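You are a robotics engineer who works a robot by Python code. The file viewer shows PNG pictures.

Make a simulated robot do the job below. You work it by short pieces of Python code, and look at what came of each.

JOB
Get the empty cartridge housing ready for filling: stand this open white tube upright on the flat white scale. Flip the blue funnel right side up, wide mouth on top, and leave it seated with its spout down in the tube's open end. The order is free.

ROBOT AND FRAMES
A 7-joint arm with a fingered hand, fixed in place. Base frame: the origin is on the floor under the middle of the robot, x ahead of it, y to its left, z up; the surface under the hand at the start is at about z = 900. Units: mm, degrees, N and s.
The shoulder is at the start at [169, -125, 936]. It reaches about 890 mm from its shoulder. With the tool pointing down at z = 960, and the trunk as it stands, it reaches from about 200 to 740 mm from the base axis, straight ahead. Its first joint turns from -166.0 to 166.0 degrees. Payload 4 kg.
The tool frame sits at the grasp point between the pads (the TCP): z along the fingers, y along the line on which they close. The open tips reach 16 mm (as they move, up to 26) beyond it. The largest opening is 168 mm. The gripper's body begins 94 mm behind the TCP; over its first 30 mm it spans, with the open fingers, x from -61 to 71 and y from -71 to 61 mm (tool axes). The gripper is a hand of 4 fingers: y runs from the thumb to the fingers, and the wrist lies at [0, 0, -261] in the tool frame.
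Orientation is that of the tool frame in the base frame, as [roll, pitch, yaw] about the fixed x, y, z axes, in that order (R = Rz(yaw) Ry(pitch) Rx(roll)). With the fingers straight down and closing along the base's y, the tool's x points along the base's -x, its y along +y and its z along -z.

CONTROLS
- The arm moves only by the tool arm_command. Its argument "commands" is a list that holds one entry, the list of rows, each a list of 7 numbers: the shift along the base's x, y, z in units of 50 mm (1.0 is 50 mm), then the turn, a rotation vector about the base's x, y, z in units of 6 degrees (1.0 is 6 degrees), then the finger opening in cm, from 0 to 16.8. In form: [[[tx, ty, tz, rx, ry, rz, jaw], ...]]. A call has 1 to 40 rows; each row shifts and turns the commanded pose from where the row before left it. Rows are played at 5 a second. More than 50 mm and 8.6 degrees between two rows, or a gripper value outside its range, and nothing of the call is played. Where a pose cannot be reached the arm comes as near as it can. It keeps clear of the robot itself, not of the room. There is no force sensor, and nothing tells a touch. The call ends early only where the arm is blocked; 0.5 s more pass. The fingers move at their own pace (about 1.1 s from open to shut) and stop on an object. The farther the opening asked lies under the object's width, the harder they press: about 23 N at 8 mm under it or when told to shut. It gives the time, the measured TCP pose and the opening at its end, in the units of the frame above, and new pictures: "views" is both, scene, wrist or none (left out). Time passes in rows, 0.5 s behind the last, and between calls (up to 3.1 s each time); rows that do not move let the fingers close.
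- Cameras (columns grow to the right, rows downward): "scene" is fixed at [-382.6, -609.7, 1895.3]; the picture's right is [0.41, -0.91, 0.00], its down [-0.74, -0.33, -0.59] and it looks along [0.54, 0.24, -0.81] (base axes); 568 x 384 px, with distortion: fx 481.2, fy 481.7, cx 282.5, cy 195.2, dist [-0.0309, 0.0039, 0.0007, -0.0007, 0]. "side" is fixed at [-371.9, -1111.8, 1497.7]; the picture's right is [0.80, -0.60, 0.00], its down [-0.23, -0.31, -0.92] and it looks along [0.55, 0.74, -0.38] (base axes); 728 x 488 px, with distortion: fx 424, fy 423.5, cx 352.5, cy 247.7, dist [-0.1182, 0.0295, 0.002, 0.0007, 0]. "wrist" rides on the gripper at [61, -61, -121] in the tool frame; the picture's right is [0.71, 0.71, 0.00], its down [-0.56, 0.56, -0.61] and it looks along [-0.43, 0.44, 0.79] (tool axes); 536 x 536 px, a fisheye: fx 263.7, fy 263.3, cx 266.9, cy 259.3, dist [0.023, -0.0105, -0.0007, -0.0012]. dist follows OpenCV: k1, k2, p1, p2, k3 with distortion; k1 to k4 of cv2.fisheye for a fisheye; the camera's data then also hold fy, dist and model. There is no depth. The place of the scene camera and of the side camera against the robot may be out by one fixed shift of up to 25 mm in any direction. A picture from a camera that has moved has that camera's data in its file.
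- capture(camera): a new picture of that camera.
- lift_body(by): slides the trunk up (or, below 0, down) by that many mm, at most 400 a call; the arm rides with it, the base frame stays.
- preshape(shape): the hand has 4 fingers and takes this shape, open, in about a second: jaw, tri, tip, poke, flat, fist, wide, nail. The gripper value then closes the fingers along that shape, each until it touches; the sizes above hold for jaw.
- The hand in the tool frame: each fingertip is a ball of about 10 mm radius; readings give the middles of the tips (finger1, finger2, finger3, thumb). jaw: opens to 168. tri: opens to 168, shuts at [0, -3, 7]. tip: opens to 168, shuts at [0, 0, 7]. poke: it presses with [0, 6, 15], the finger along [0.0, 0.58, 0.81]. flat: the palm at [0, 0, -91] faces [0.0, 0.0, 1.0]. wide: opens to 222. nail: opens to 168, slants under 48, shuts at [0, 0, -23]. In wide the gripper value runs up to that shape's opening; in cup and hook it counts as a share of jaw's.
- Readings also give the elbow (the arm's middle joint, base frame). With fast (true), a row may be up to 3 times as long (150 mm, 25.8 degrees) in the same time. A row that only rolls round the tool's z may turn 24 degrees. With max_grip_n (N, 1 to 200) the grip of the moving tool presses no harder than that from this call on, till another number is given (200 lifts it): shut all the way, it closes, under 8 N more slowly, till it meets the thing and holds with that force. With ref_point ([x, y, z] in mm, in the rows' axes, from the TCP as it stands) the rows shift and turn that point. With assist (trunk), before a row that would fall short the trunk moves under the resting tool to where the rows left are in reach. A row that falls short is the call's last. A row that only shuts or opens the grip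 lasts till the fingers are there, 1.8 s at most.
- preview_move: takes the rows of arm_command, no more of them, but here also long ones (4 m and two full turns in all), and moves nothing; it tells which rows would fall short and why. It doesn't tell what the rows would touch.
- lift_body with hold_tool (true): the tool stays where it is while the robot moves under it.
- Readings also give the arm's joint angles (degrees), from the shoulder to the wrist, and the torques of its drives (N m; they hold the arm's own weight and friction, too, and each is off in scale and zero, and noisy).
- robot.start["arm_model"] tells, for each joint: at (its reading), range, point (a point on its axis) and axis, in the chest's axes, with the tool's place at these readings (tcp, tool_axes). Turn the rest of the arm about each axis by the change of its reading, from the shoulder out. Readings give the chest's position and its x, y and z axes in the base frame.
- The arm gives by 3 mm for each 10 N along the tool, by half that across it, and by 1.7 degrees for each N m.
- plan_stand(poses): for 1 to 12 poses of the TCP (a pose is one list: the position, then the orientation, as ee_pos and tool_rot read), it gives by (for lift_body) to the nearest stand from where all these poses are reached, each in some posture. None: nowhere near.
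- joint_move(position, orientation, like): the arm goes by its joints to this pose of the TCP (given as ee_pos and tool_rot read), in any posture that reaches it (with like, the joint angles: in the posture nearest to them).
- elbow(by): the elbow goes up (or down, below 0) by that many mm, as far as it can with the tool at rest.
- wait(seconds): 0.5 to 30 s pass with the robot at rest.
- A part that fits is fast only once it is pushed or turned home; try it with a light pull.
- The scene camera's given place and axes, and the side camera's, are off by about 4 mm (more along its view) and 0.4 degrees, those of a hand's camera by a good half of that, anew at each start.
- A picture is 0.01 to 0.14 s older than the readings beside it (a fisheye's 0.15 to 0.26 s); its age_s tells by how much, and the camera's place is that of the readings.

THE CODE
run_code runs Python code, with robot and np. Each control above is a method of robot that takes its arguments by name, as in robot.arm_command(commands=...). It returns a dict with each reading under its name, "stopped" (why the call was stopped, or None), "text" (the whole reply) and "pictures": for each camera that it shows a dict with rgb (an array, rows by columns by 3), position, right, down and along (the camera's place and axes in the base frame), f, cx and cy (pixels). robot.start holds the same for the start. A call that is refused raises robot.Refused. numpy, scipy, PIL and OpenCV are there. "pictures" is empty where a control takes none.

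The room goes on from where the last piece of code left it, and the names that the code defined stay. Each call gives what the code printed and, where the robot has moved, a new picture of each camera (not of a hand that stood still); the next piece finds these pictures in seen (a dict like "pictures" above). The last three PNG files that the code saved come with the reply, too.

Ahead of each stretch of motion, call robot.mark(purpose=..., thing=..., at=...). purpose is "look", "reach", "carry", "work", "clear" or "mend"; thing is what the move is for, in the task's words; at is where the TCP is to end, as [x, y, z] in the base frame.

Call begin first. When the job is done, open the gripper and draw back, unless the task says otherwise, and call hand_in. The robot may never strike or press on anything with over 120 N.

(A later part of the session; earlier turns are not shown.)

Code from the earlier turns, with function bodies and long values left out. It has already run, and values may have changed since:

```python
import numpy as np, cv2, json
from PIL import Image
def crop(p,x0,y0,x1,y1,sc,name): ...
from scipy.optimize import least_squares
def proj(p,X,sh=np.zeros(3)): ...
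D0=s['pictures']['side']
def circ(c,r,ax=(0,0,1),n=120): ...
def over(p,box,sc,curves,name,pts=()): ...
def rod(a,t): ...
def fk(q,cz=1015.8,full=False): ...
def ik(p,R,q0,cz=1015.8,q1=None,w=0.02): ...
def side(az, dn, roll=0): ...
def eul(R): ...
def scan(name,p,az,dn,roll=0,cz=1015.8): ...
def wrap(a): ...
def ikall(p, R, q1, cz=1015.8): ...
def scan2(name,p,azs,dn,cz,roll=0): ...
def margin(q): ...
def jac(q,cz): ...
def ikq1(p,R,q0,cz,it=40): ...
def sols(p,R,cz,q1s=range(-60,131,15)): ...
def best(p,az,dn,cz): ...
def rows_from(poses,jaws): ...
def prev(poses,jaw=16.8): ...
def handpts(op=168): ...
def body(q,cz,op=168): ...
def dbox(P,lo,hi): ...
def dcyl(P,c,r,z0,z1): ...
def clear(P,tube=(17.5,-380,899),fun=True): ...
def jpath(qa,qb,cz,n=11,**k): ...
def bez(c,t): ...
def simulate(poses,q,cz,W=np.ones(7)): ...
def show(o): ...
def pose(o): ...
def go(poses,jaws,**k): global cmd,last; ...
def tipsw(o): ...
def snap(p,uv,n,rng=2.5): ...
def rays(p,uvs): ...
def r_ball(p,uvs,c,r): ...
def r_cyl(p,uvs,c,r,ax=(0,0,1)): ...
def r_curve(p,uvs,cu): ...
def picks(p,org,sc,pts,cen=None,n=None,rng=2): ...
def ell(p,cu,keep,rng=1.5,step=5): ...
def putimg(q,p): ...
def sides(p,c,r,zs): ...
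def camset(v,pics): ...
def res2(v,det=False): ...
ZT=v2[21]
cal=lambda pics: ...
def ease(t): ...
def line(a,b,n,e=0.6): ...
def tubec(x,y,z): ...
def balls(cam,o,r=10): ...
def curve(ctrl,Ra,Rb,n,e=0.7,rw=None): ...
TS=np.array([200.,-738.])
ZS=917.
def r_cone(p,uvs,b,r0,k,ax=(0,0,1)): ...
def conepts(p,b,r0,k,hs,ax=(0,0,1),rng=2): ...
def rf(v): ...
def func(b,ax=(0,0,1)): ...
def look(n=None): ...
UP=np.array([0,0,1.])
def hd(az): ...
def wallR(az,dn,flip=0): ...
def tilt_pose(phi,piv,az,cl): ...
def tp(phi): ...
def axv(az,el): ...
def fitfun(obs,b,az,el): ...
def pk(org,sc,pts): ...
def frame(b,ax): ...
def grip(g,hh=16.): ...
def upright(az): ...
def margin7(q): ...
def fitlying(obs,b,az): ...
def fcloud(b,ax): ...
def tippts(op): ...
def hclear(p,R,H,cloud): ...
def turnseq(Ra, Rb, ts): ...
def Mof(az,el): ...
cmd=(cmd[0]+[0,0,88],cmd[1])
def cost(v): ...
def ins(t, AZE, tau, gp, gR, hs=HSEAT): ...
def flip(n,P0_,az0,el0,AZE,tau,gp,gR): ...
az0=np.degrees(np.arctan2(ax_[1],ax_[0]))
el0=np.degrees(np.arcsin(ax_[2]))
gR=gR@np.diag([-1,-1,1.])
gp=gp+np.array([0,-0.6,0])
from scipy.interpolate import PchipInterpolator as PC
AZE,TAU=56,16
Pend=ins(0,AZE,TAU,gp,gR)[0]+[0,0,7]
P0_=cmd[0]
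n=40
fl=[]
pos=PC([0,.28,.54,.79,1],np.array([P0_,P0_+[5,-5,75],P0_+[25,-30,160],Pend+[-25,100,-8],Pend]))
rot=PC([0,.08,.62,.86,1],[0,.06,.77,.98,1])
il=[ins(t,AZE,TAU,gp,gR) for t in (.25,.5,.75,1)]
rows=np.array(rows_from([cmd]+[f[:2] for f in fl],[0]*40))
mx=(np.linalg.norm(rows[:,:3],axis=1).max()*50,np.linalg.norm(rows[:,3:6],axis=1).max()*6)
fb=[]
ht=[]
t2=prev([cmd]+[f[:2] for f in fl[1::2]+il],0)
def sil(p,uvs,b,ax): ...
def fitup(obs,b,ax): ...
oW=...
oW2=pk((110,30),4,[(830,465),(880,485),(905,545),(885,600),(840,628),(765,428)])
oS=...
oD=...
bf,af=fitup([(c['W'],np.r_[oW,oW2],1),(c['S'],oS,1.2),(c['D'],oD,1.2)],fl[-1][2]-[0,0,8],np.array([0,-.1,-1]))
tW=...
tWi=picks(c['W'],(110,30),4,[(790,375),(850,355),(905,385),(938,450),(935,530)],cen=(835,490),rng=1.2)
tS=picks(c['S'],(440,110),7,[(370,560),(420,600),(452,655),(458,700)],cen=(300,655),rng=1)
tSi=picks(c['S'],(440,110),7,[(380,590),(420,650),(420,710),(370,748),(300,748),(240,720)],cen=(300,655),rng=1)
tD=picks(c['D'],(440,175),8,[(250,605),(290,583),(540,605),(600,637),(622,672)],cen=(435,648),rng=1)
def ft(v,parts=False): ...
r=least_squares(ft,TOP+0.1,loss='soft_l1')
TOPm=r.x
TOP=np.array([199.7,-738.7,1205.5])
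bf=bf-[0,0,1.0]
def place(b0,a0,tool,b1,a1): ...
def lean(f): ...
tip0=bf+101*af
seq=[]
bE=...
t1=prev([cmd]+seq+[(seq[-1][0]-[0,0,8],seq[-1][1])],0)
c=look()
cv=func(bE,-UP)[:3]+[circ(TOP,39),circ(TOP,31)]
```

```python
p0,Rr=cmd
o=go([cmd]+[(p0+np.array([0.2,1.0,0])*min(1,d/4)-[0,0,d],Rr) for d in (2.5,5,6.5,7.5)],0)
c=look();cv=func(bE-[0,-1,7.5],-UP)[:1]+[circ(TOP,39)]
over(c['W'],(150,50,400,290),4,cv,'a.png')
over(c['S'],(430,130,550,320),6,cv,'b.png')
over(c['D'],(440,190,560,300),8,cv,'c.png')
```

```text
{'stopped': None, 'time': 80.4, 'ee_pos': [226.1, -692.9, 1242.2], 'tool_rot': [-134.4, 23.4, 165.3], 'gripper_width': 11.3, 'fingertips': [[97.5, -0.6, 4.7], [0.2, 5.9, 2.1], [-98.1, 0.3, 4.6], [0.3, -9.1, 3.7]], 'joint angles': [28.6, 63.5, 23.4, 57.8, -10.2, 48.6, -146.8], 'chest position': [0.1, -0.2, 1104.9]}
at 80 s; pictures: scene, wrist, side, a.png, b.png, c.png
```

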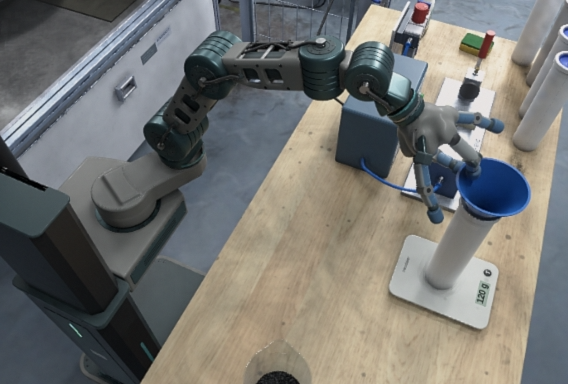

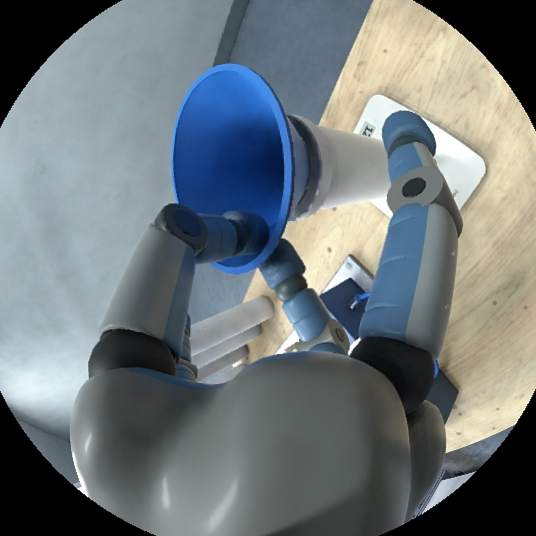

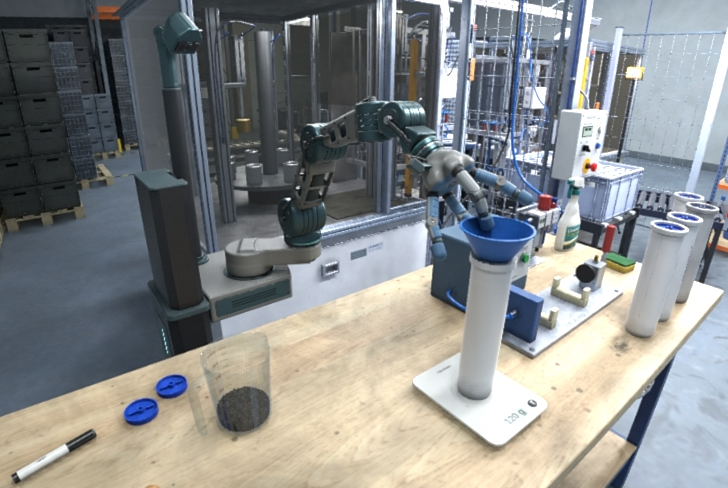

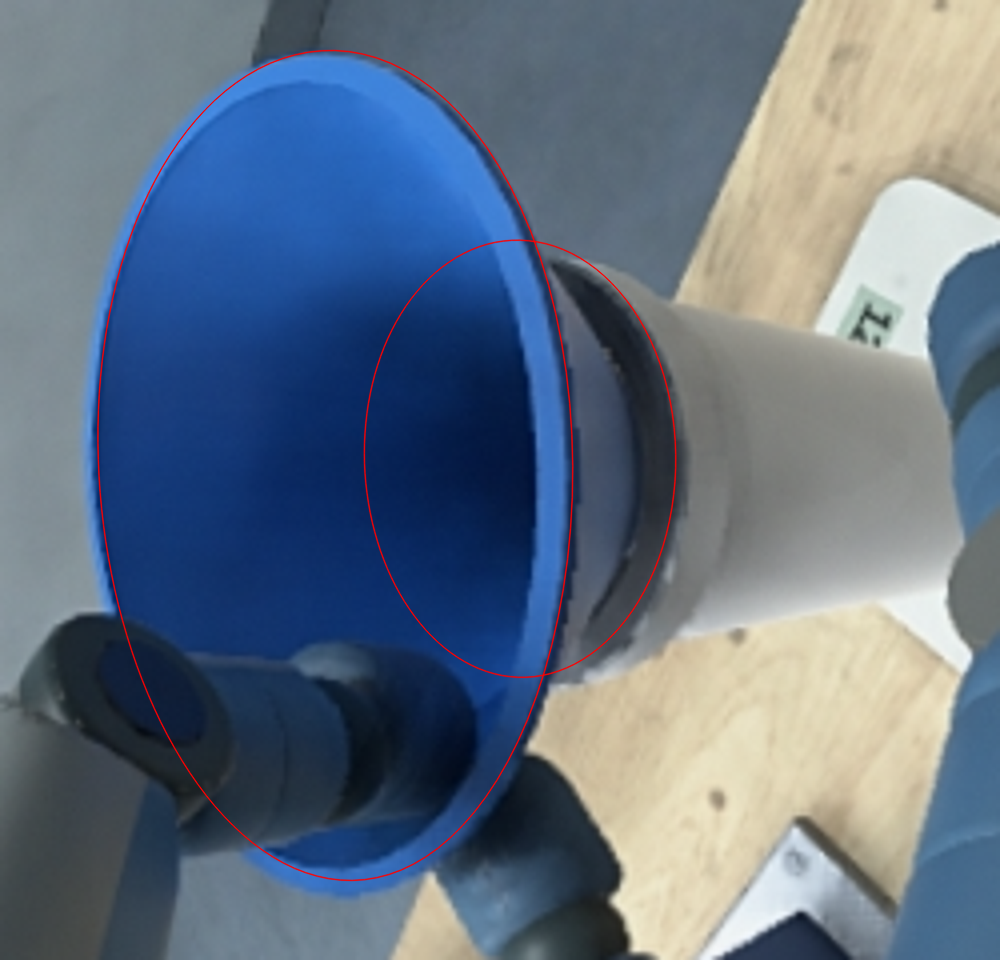

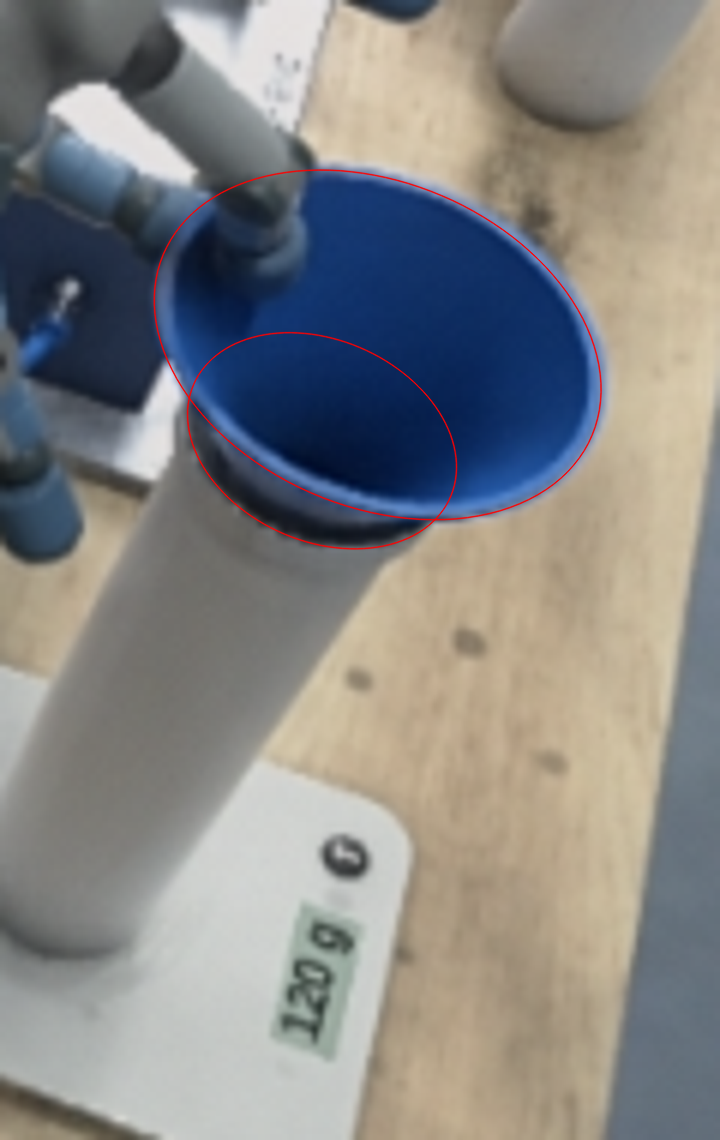

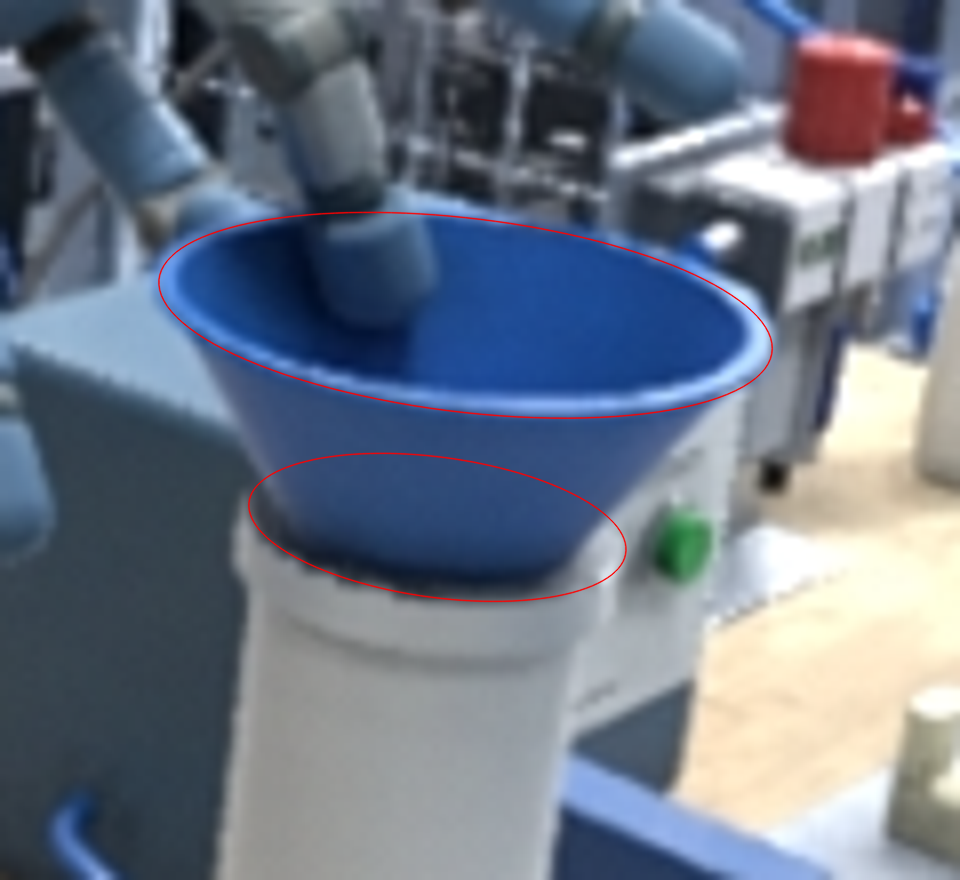

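```python
p0,Rr=cmd
o=go([cmd]+[(p0-[0,0,d],Rr) for d in (1.5,2.5)],0)
c=look()
crop(c['W'],150,50,400,290,4,'a.png');crop(c['S'],430,130,550,320,6,'b.png');crop(c['D'],440,190,560,300,8,'c.png')
```

```text
{'stopped': None, 'time': 81.1, 'ee_pos': [226.9, -689.9, 1239.2], 'tool_rot': [-134.5, 23.5, 165.4], 'gripper_width': 11.3, 'fingertips': [[97.5, -0.6, 4.7], [0.2, 5.9, 2.1], [-98.1, 0.3, 4.6], [0.3, -9.1, 3.7]], 'joint angles': [28.2, 64.0, 23.4, 58.4, -10.1, 48.1, -146.9], 'chest position': [0.0, -0.2, 1104.9]}
at 81 s; pictures: scene, wrist, side, a.png, b.png, c.png
```

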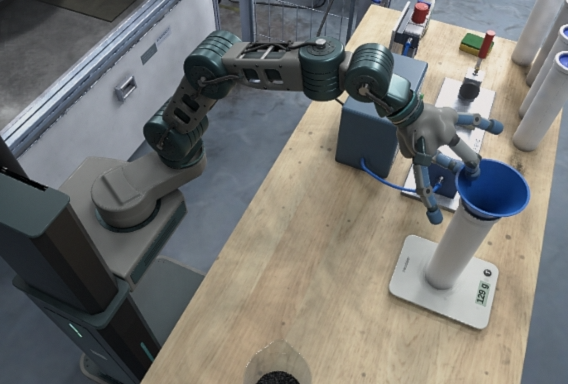

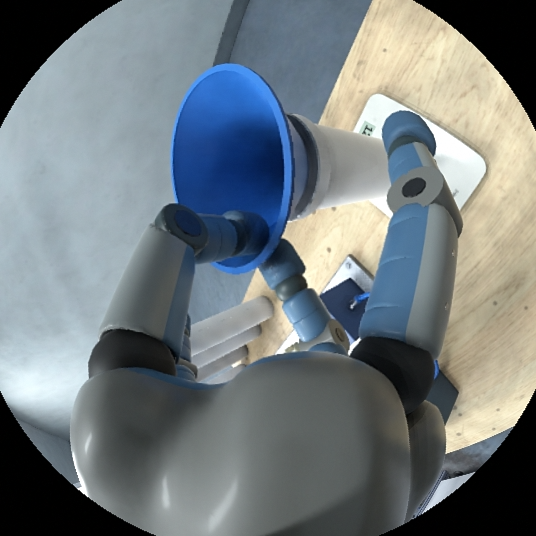

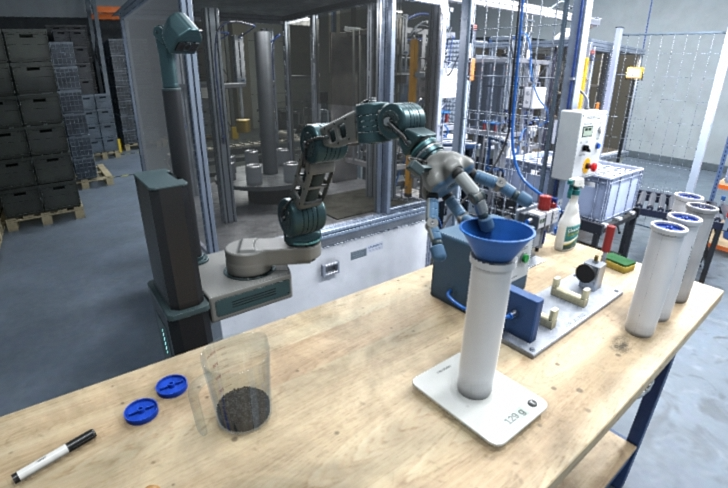

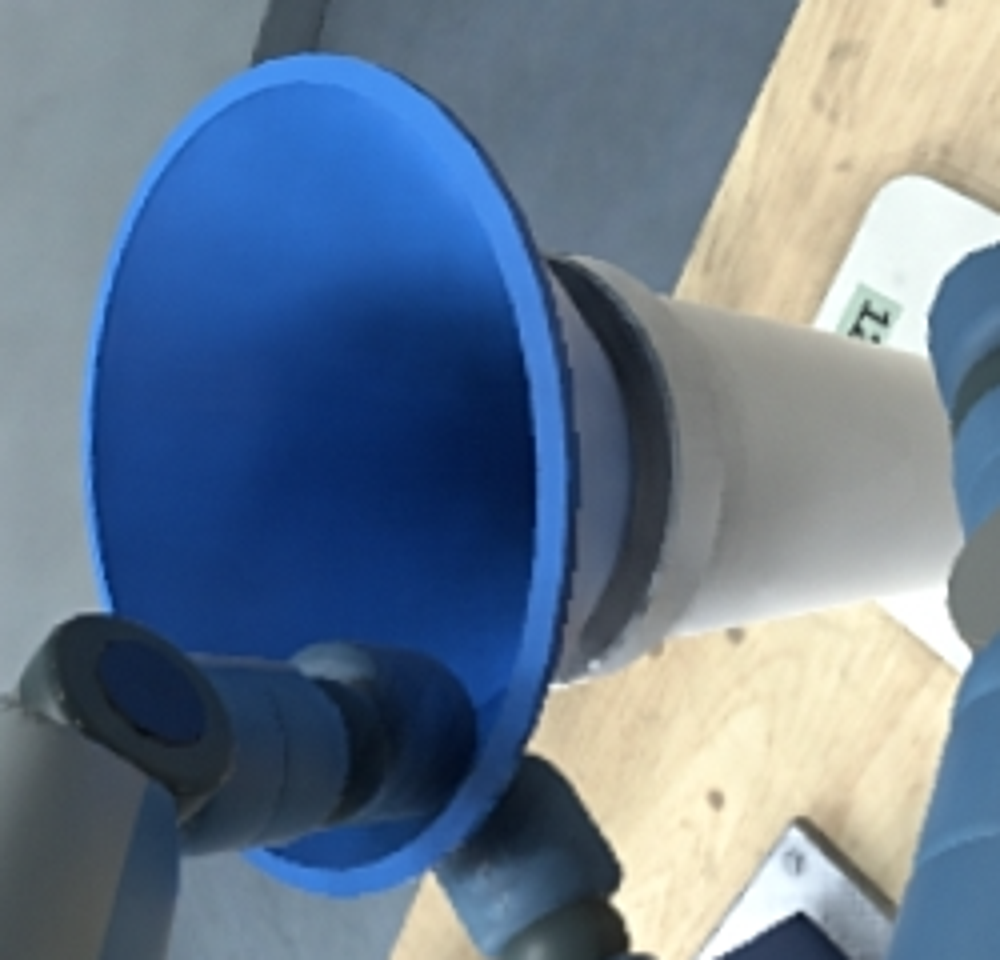

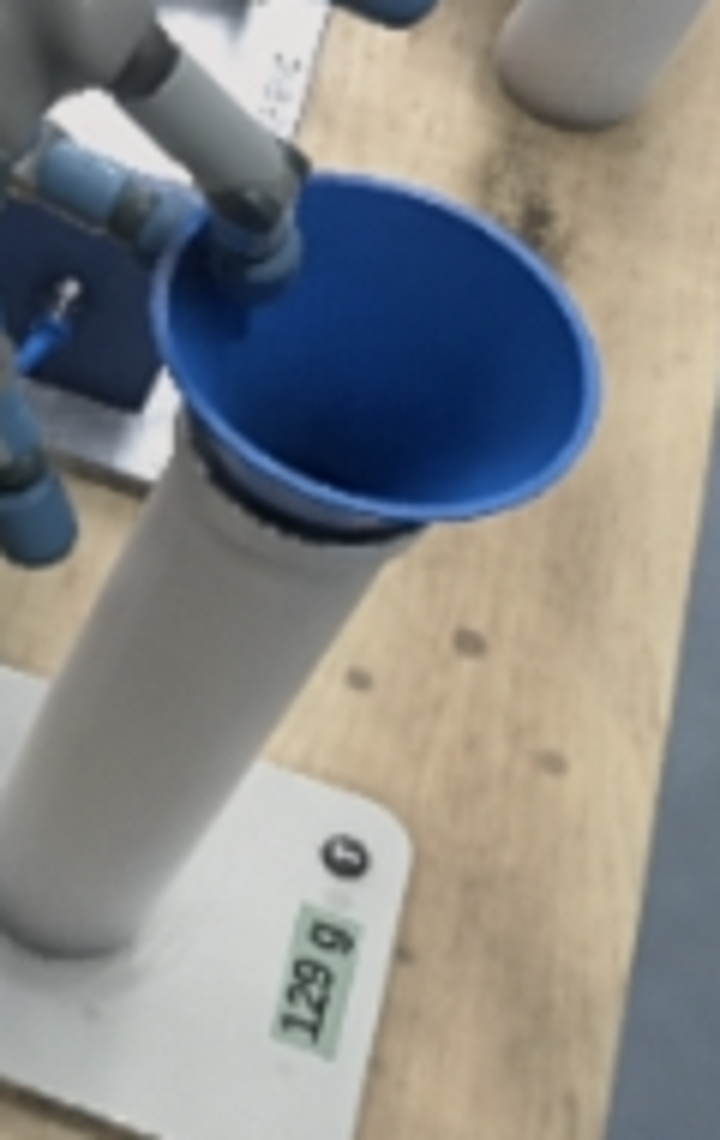

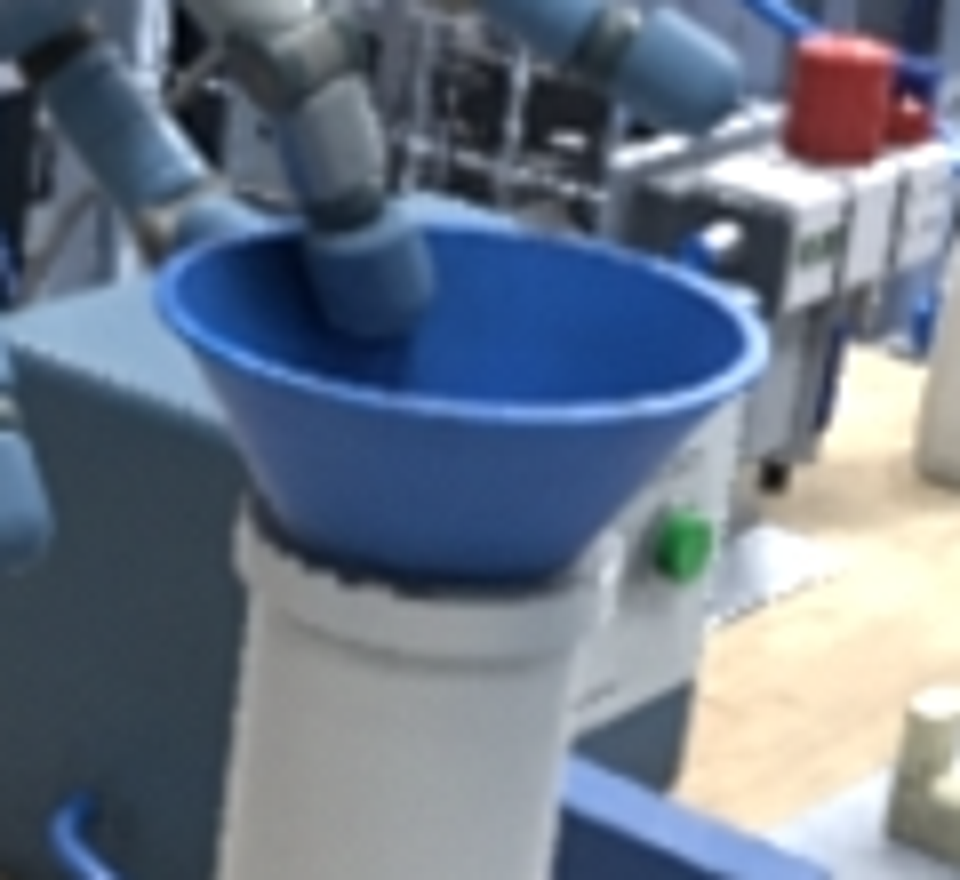

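```python
p0,Rr=cmd;cl=fcloud(TOP+[0,0,47.5],-UP)
pe=p0-45*Rr[:,2]+np.array([0,105,15]);Re=rod([1,0,0],np.radians(-8))@Rr
back=curve([p0,p0-50*Rr[:,2],pe+[0,-60,0],pe],Rr,Re,12,rw=lambda t:(t-0.2)/0.8)
jw=[1.8,3.2,4.6]+[4.6,5.2,6,7,8.5,10,12,14,16,16.8,16.8,16.8]
def tipH(op):
    H=handpts(op);P=[H[i] for i in range(len(H)) if not (i<36 and (i//9)%2==0 and i%9<8)];H2=handpts(176);P+=[H2[i] for i in range(36) if (i//9)%2==0];return np.array(P)
cs=[hclear(p,R,tipH(j*10),cl) for (p,R),j in zip(back,jw[3:])];print(cs,pe,Re[:,2],Rr[:,2])
t1=prev([cmd]+back,4.6);print(t1);assert t1.startswith('every') and min(cs)>=6
robot.mark(purpose='clear',thing='blue funnel',at=[float(x) for x in pe.round(0)])
o=go([cmd]*4+back,jw)
c=look()
crop(c['S'],400,130,550,335,5,'b.png');crop(c['D'],410,190,560,450,4,'c.png')
```

```text
[20, 20, 20, 24, 35, 46, 60, 74, 87, 97, 103, 107] [ 222.64 -552.92 1282.81] [ 0.09 -0.84 -0.53] [ 0.09 -0.76 -0.64]
every row is in reach
{'stopped': None, 'time': 85.9, 'ee_pos': [222.6, -553.7, 1283.9], 'tool_rot': [-125.8, 25.4, 169.0], 'gripper_width': 168.2, 'fingertips': [[124.3, 0.2, -12.6], [-0.3, 93.9, 7.2], [-123.9, -0.2, -13.3], [1.0, -93.8, 6.4]], 'joint angles': [10.5, 88.0, -3.0, 89.5, -15.5, 35.3, -148.5], 'chest position': [0.0, -0.4, 1104.9]}
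at 86 s; pictures: scene, wrist, side, b.png, c.png
```

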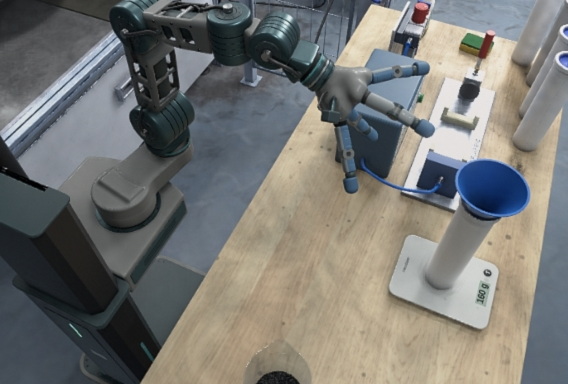

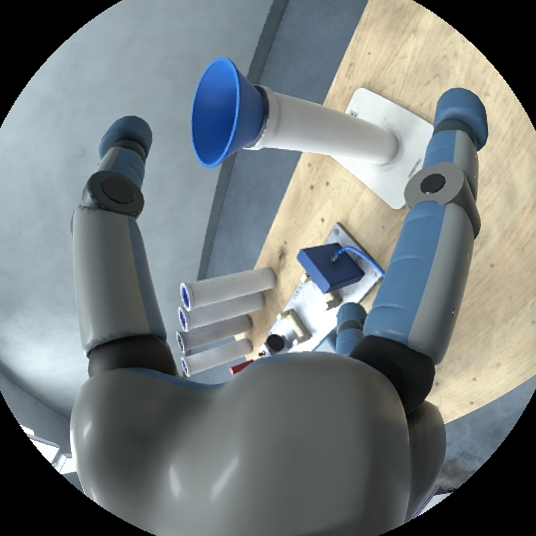

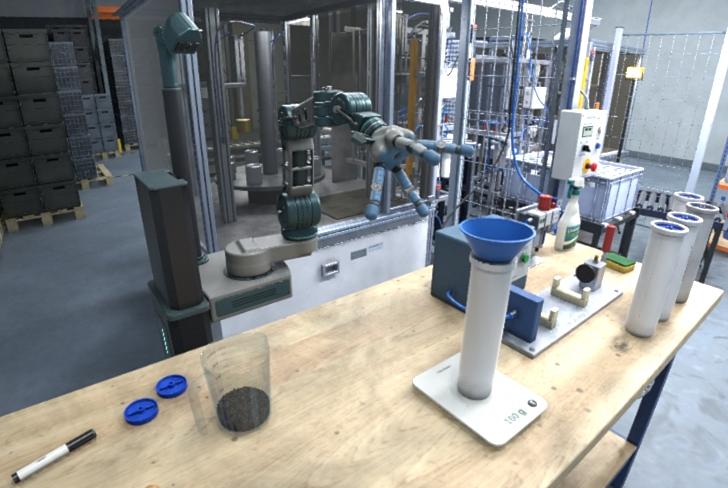

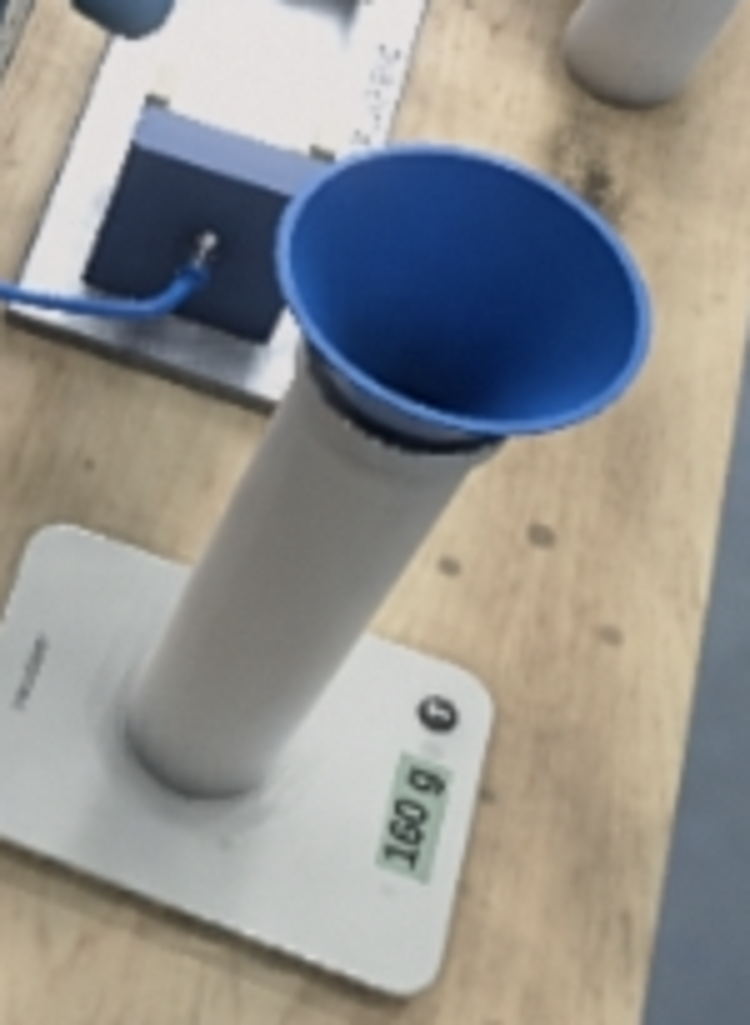

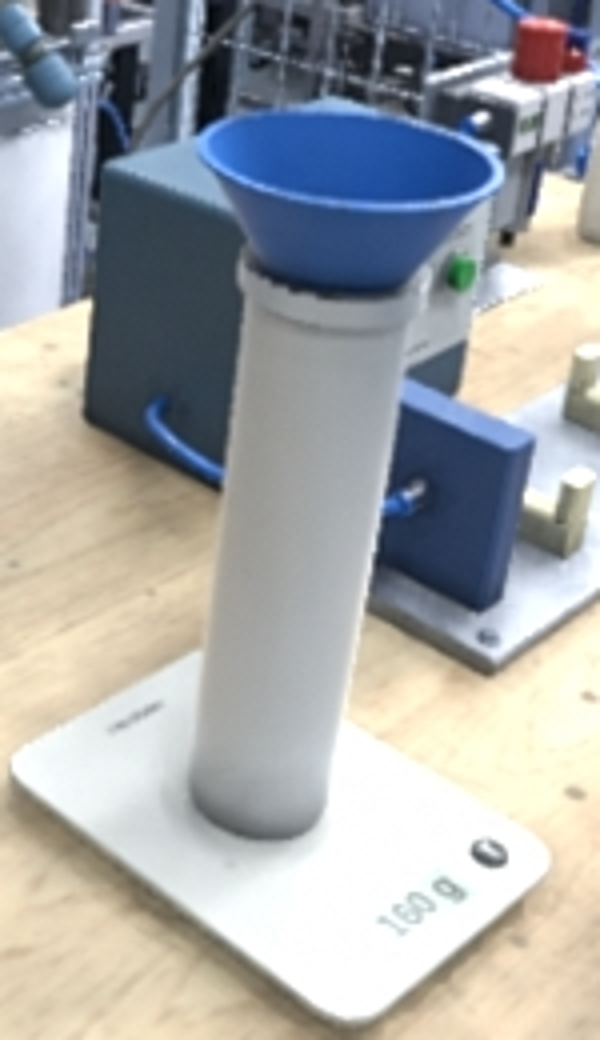

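```python
b0=TOP+[0,0,47.5];obs=[]
for k,keep in (('W',lambda u,m:u[0]<m[0]),('S',lambda u,m:u[1]<m[1]+3),('D',lambda u,m:abs(u[0]-m[0])>20 and u[1]<m[1]+2)):
    obs.append((c[k],ell(c[k],circ(b0,61.4),keep,rng=2,step=4),1))
bb,aa=fitup(obs,b0,np.array([0.001,0.001,-1]));print('tilt',np.degrees(np.arccos(-aa[2])),'axis at tube top',bb+aa*(bb[2]-TOP[2])-TOP)
d=lambda a,b:np.clip(np.abs(a.astype(int)-b).max(2)*3,0,255).astype(np.uint8)
Image.fromarray(d(c['D']['rgb'],D0['rgb'])).save('a.png')
```

```text
fit [ 198.27 -737.96 1253.39   -0.97    0.16] rms 0.92 2.6
tilt 0.9792522339907114 axis at tube top [-2.24  0.86  0.01]
at 86 s; pictures: a.png
```

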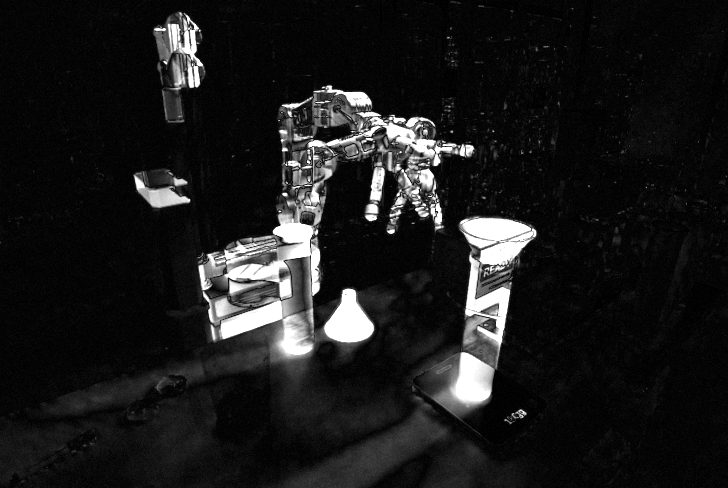

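Request:
hand_in()

```text
Handed in.
```

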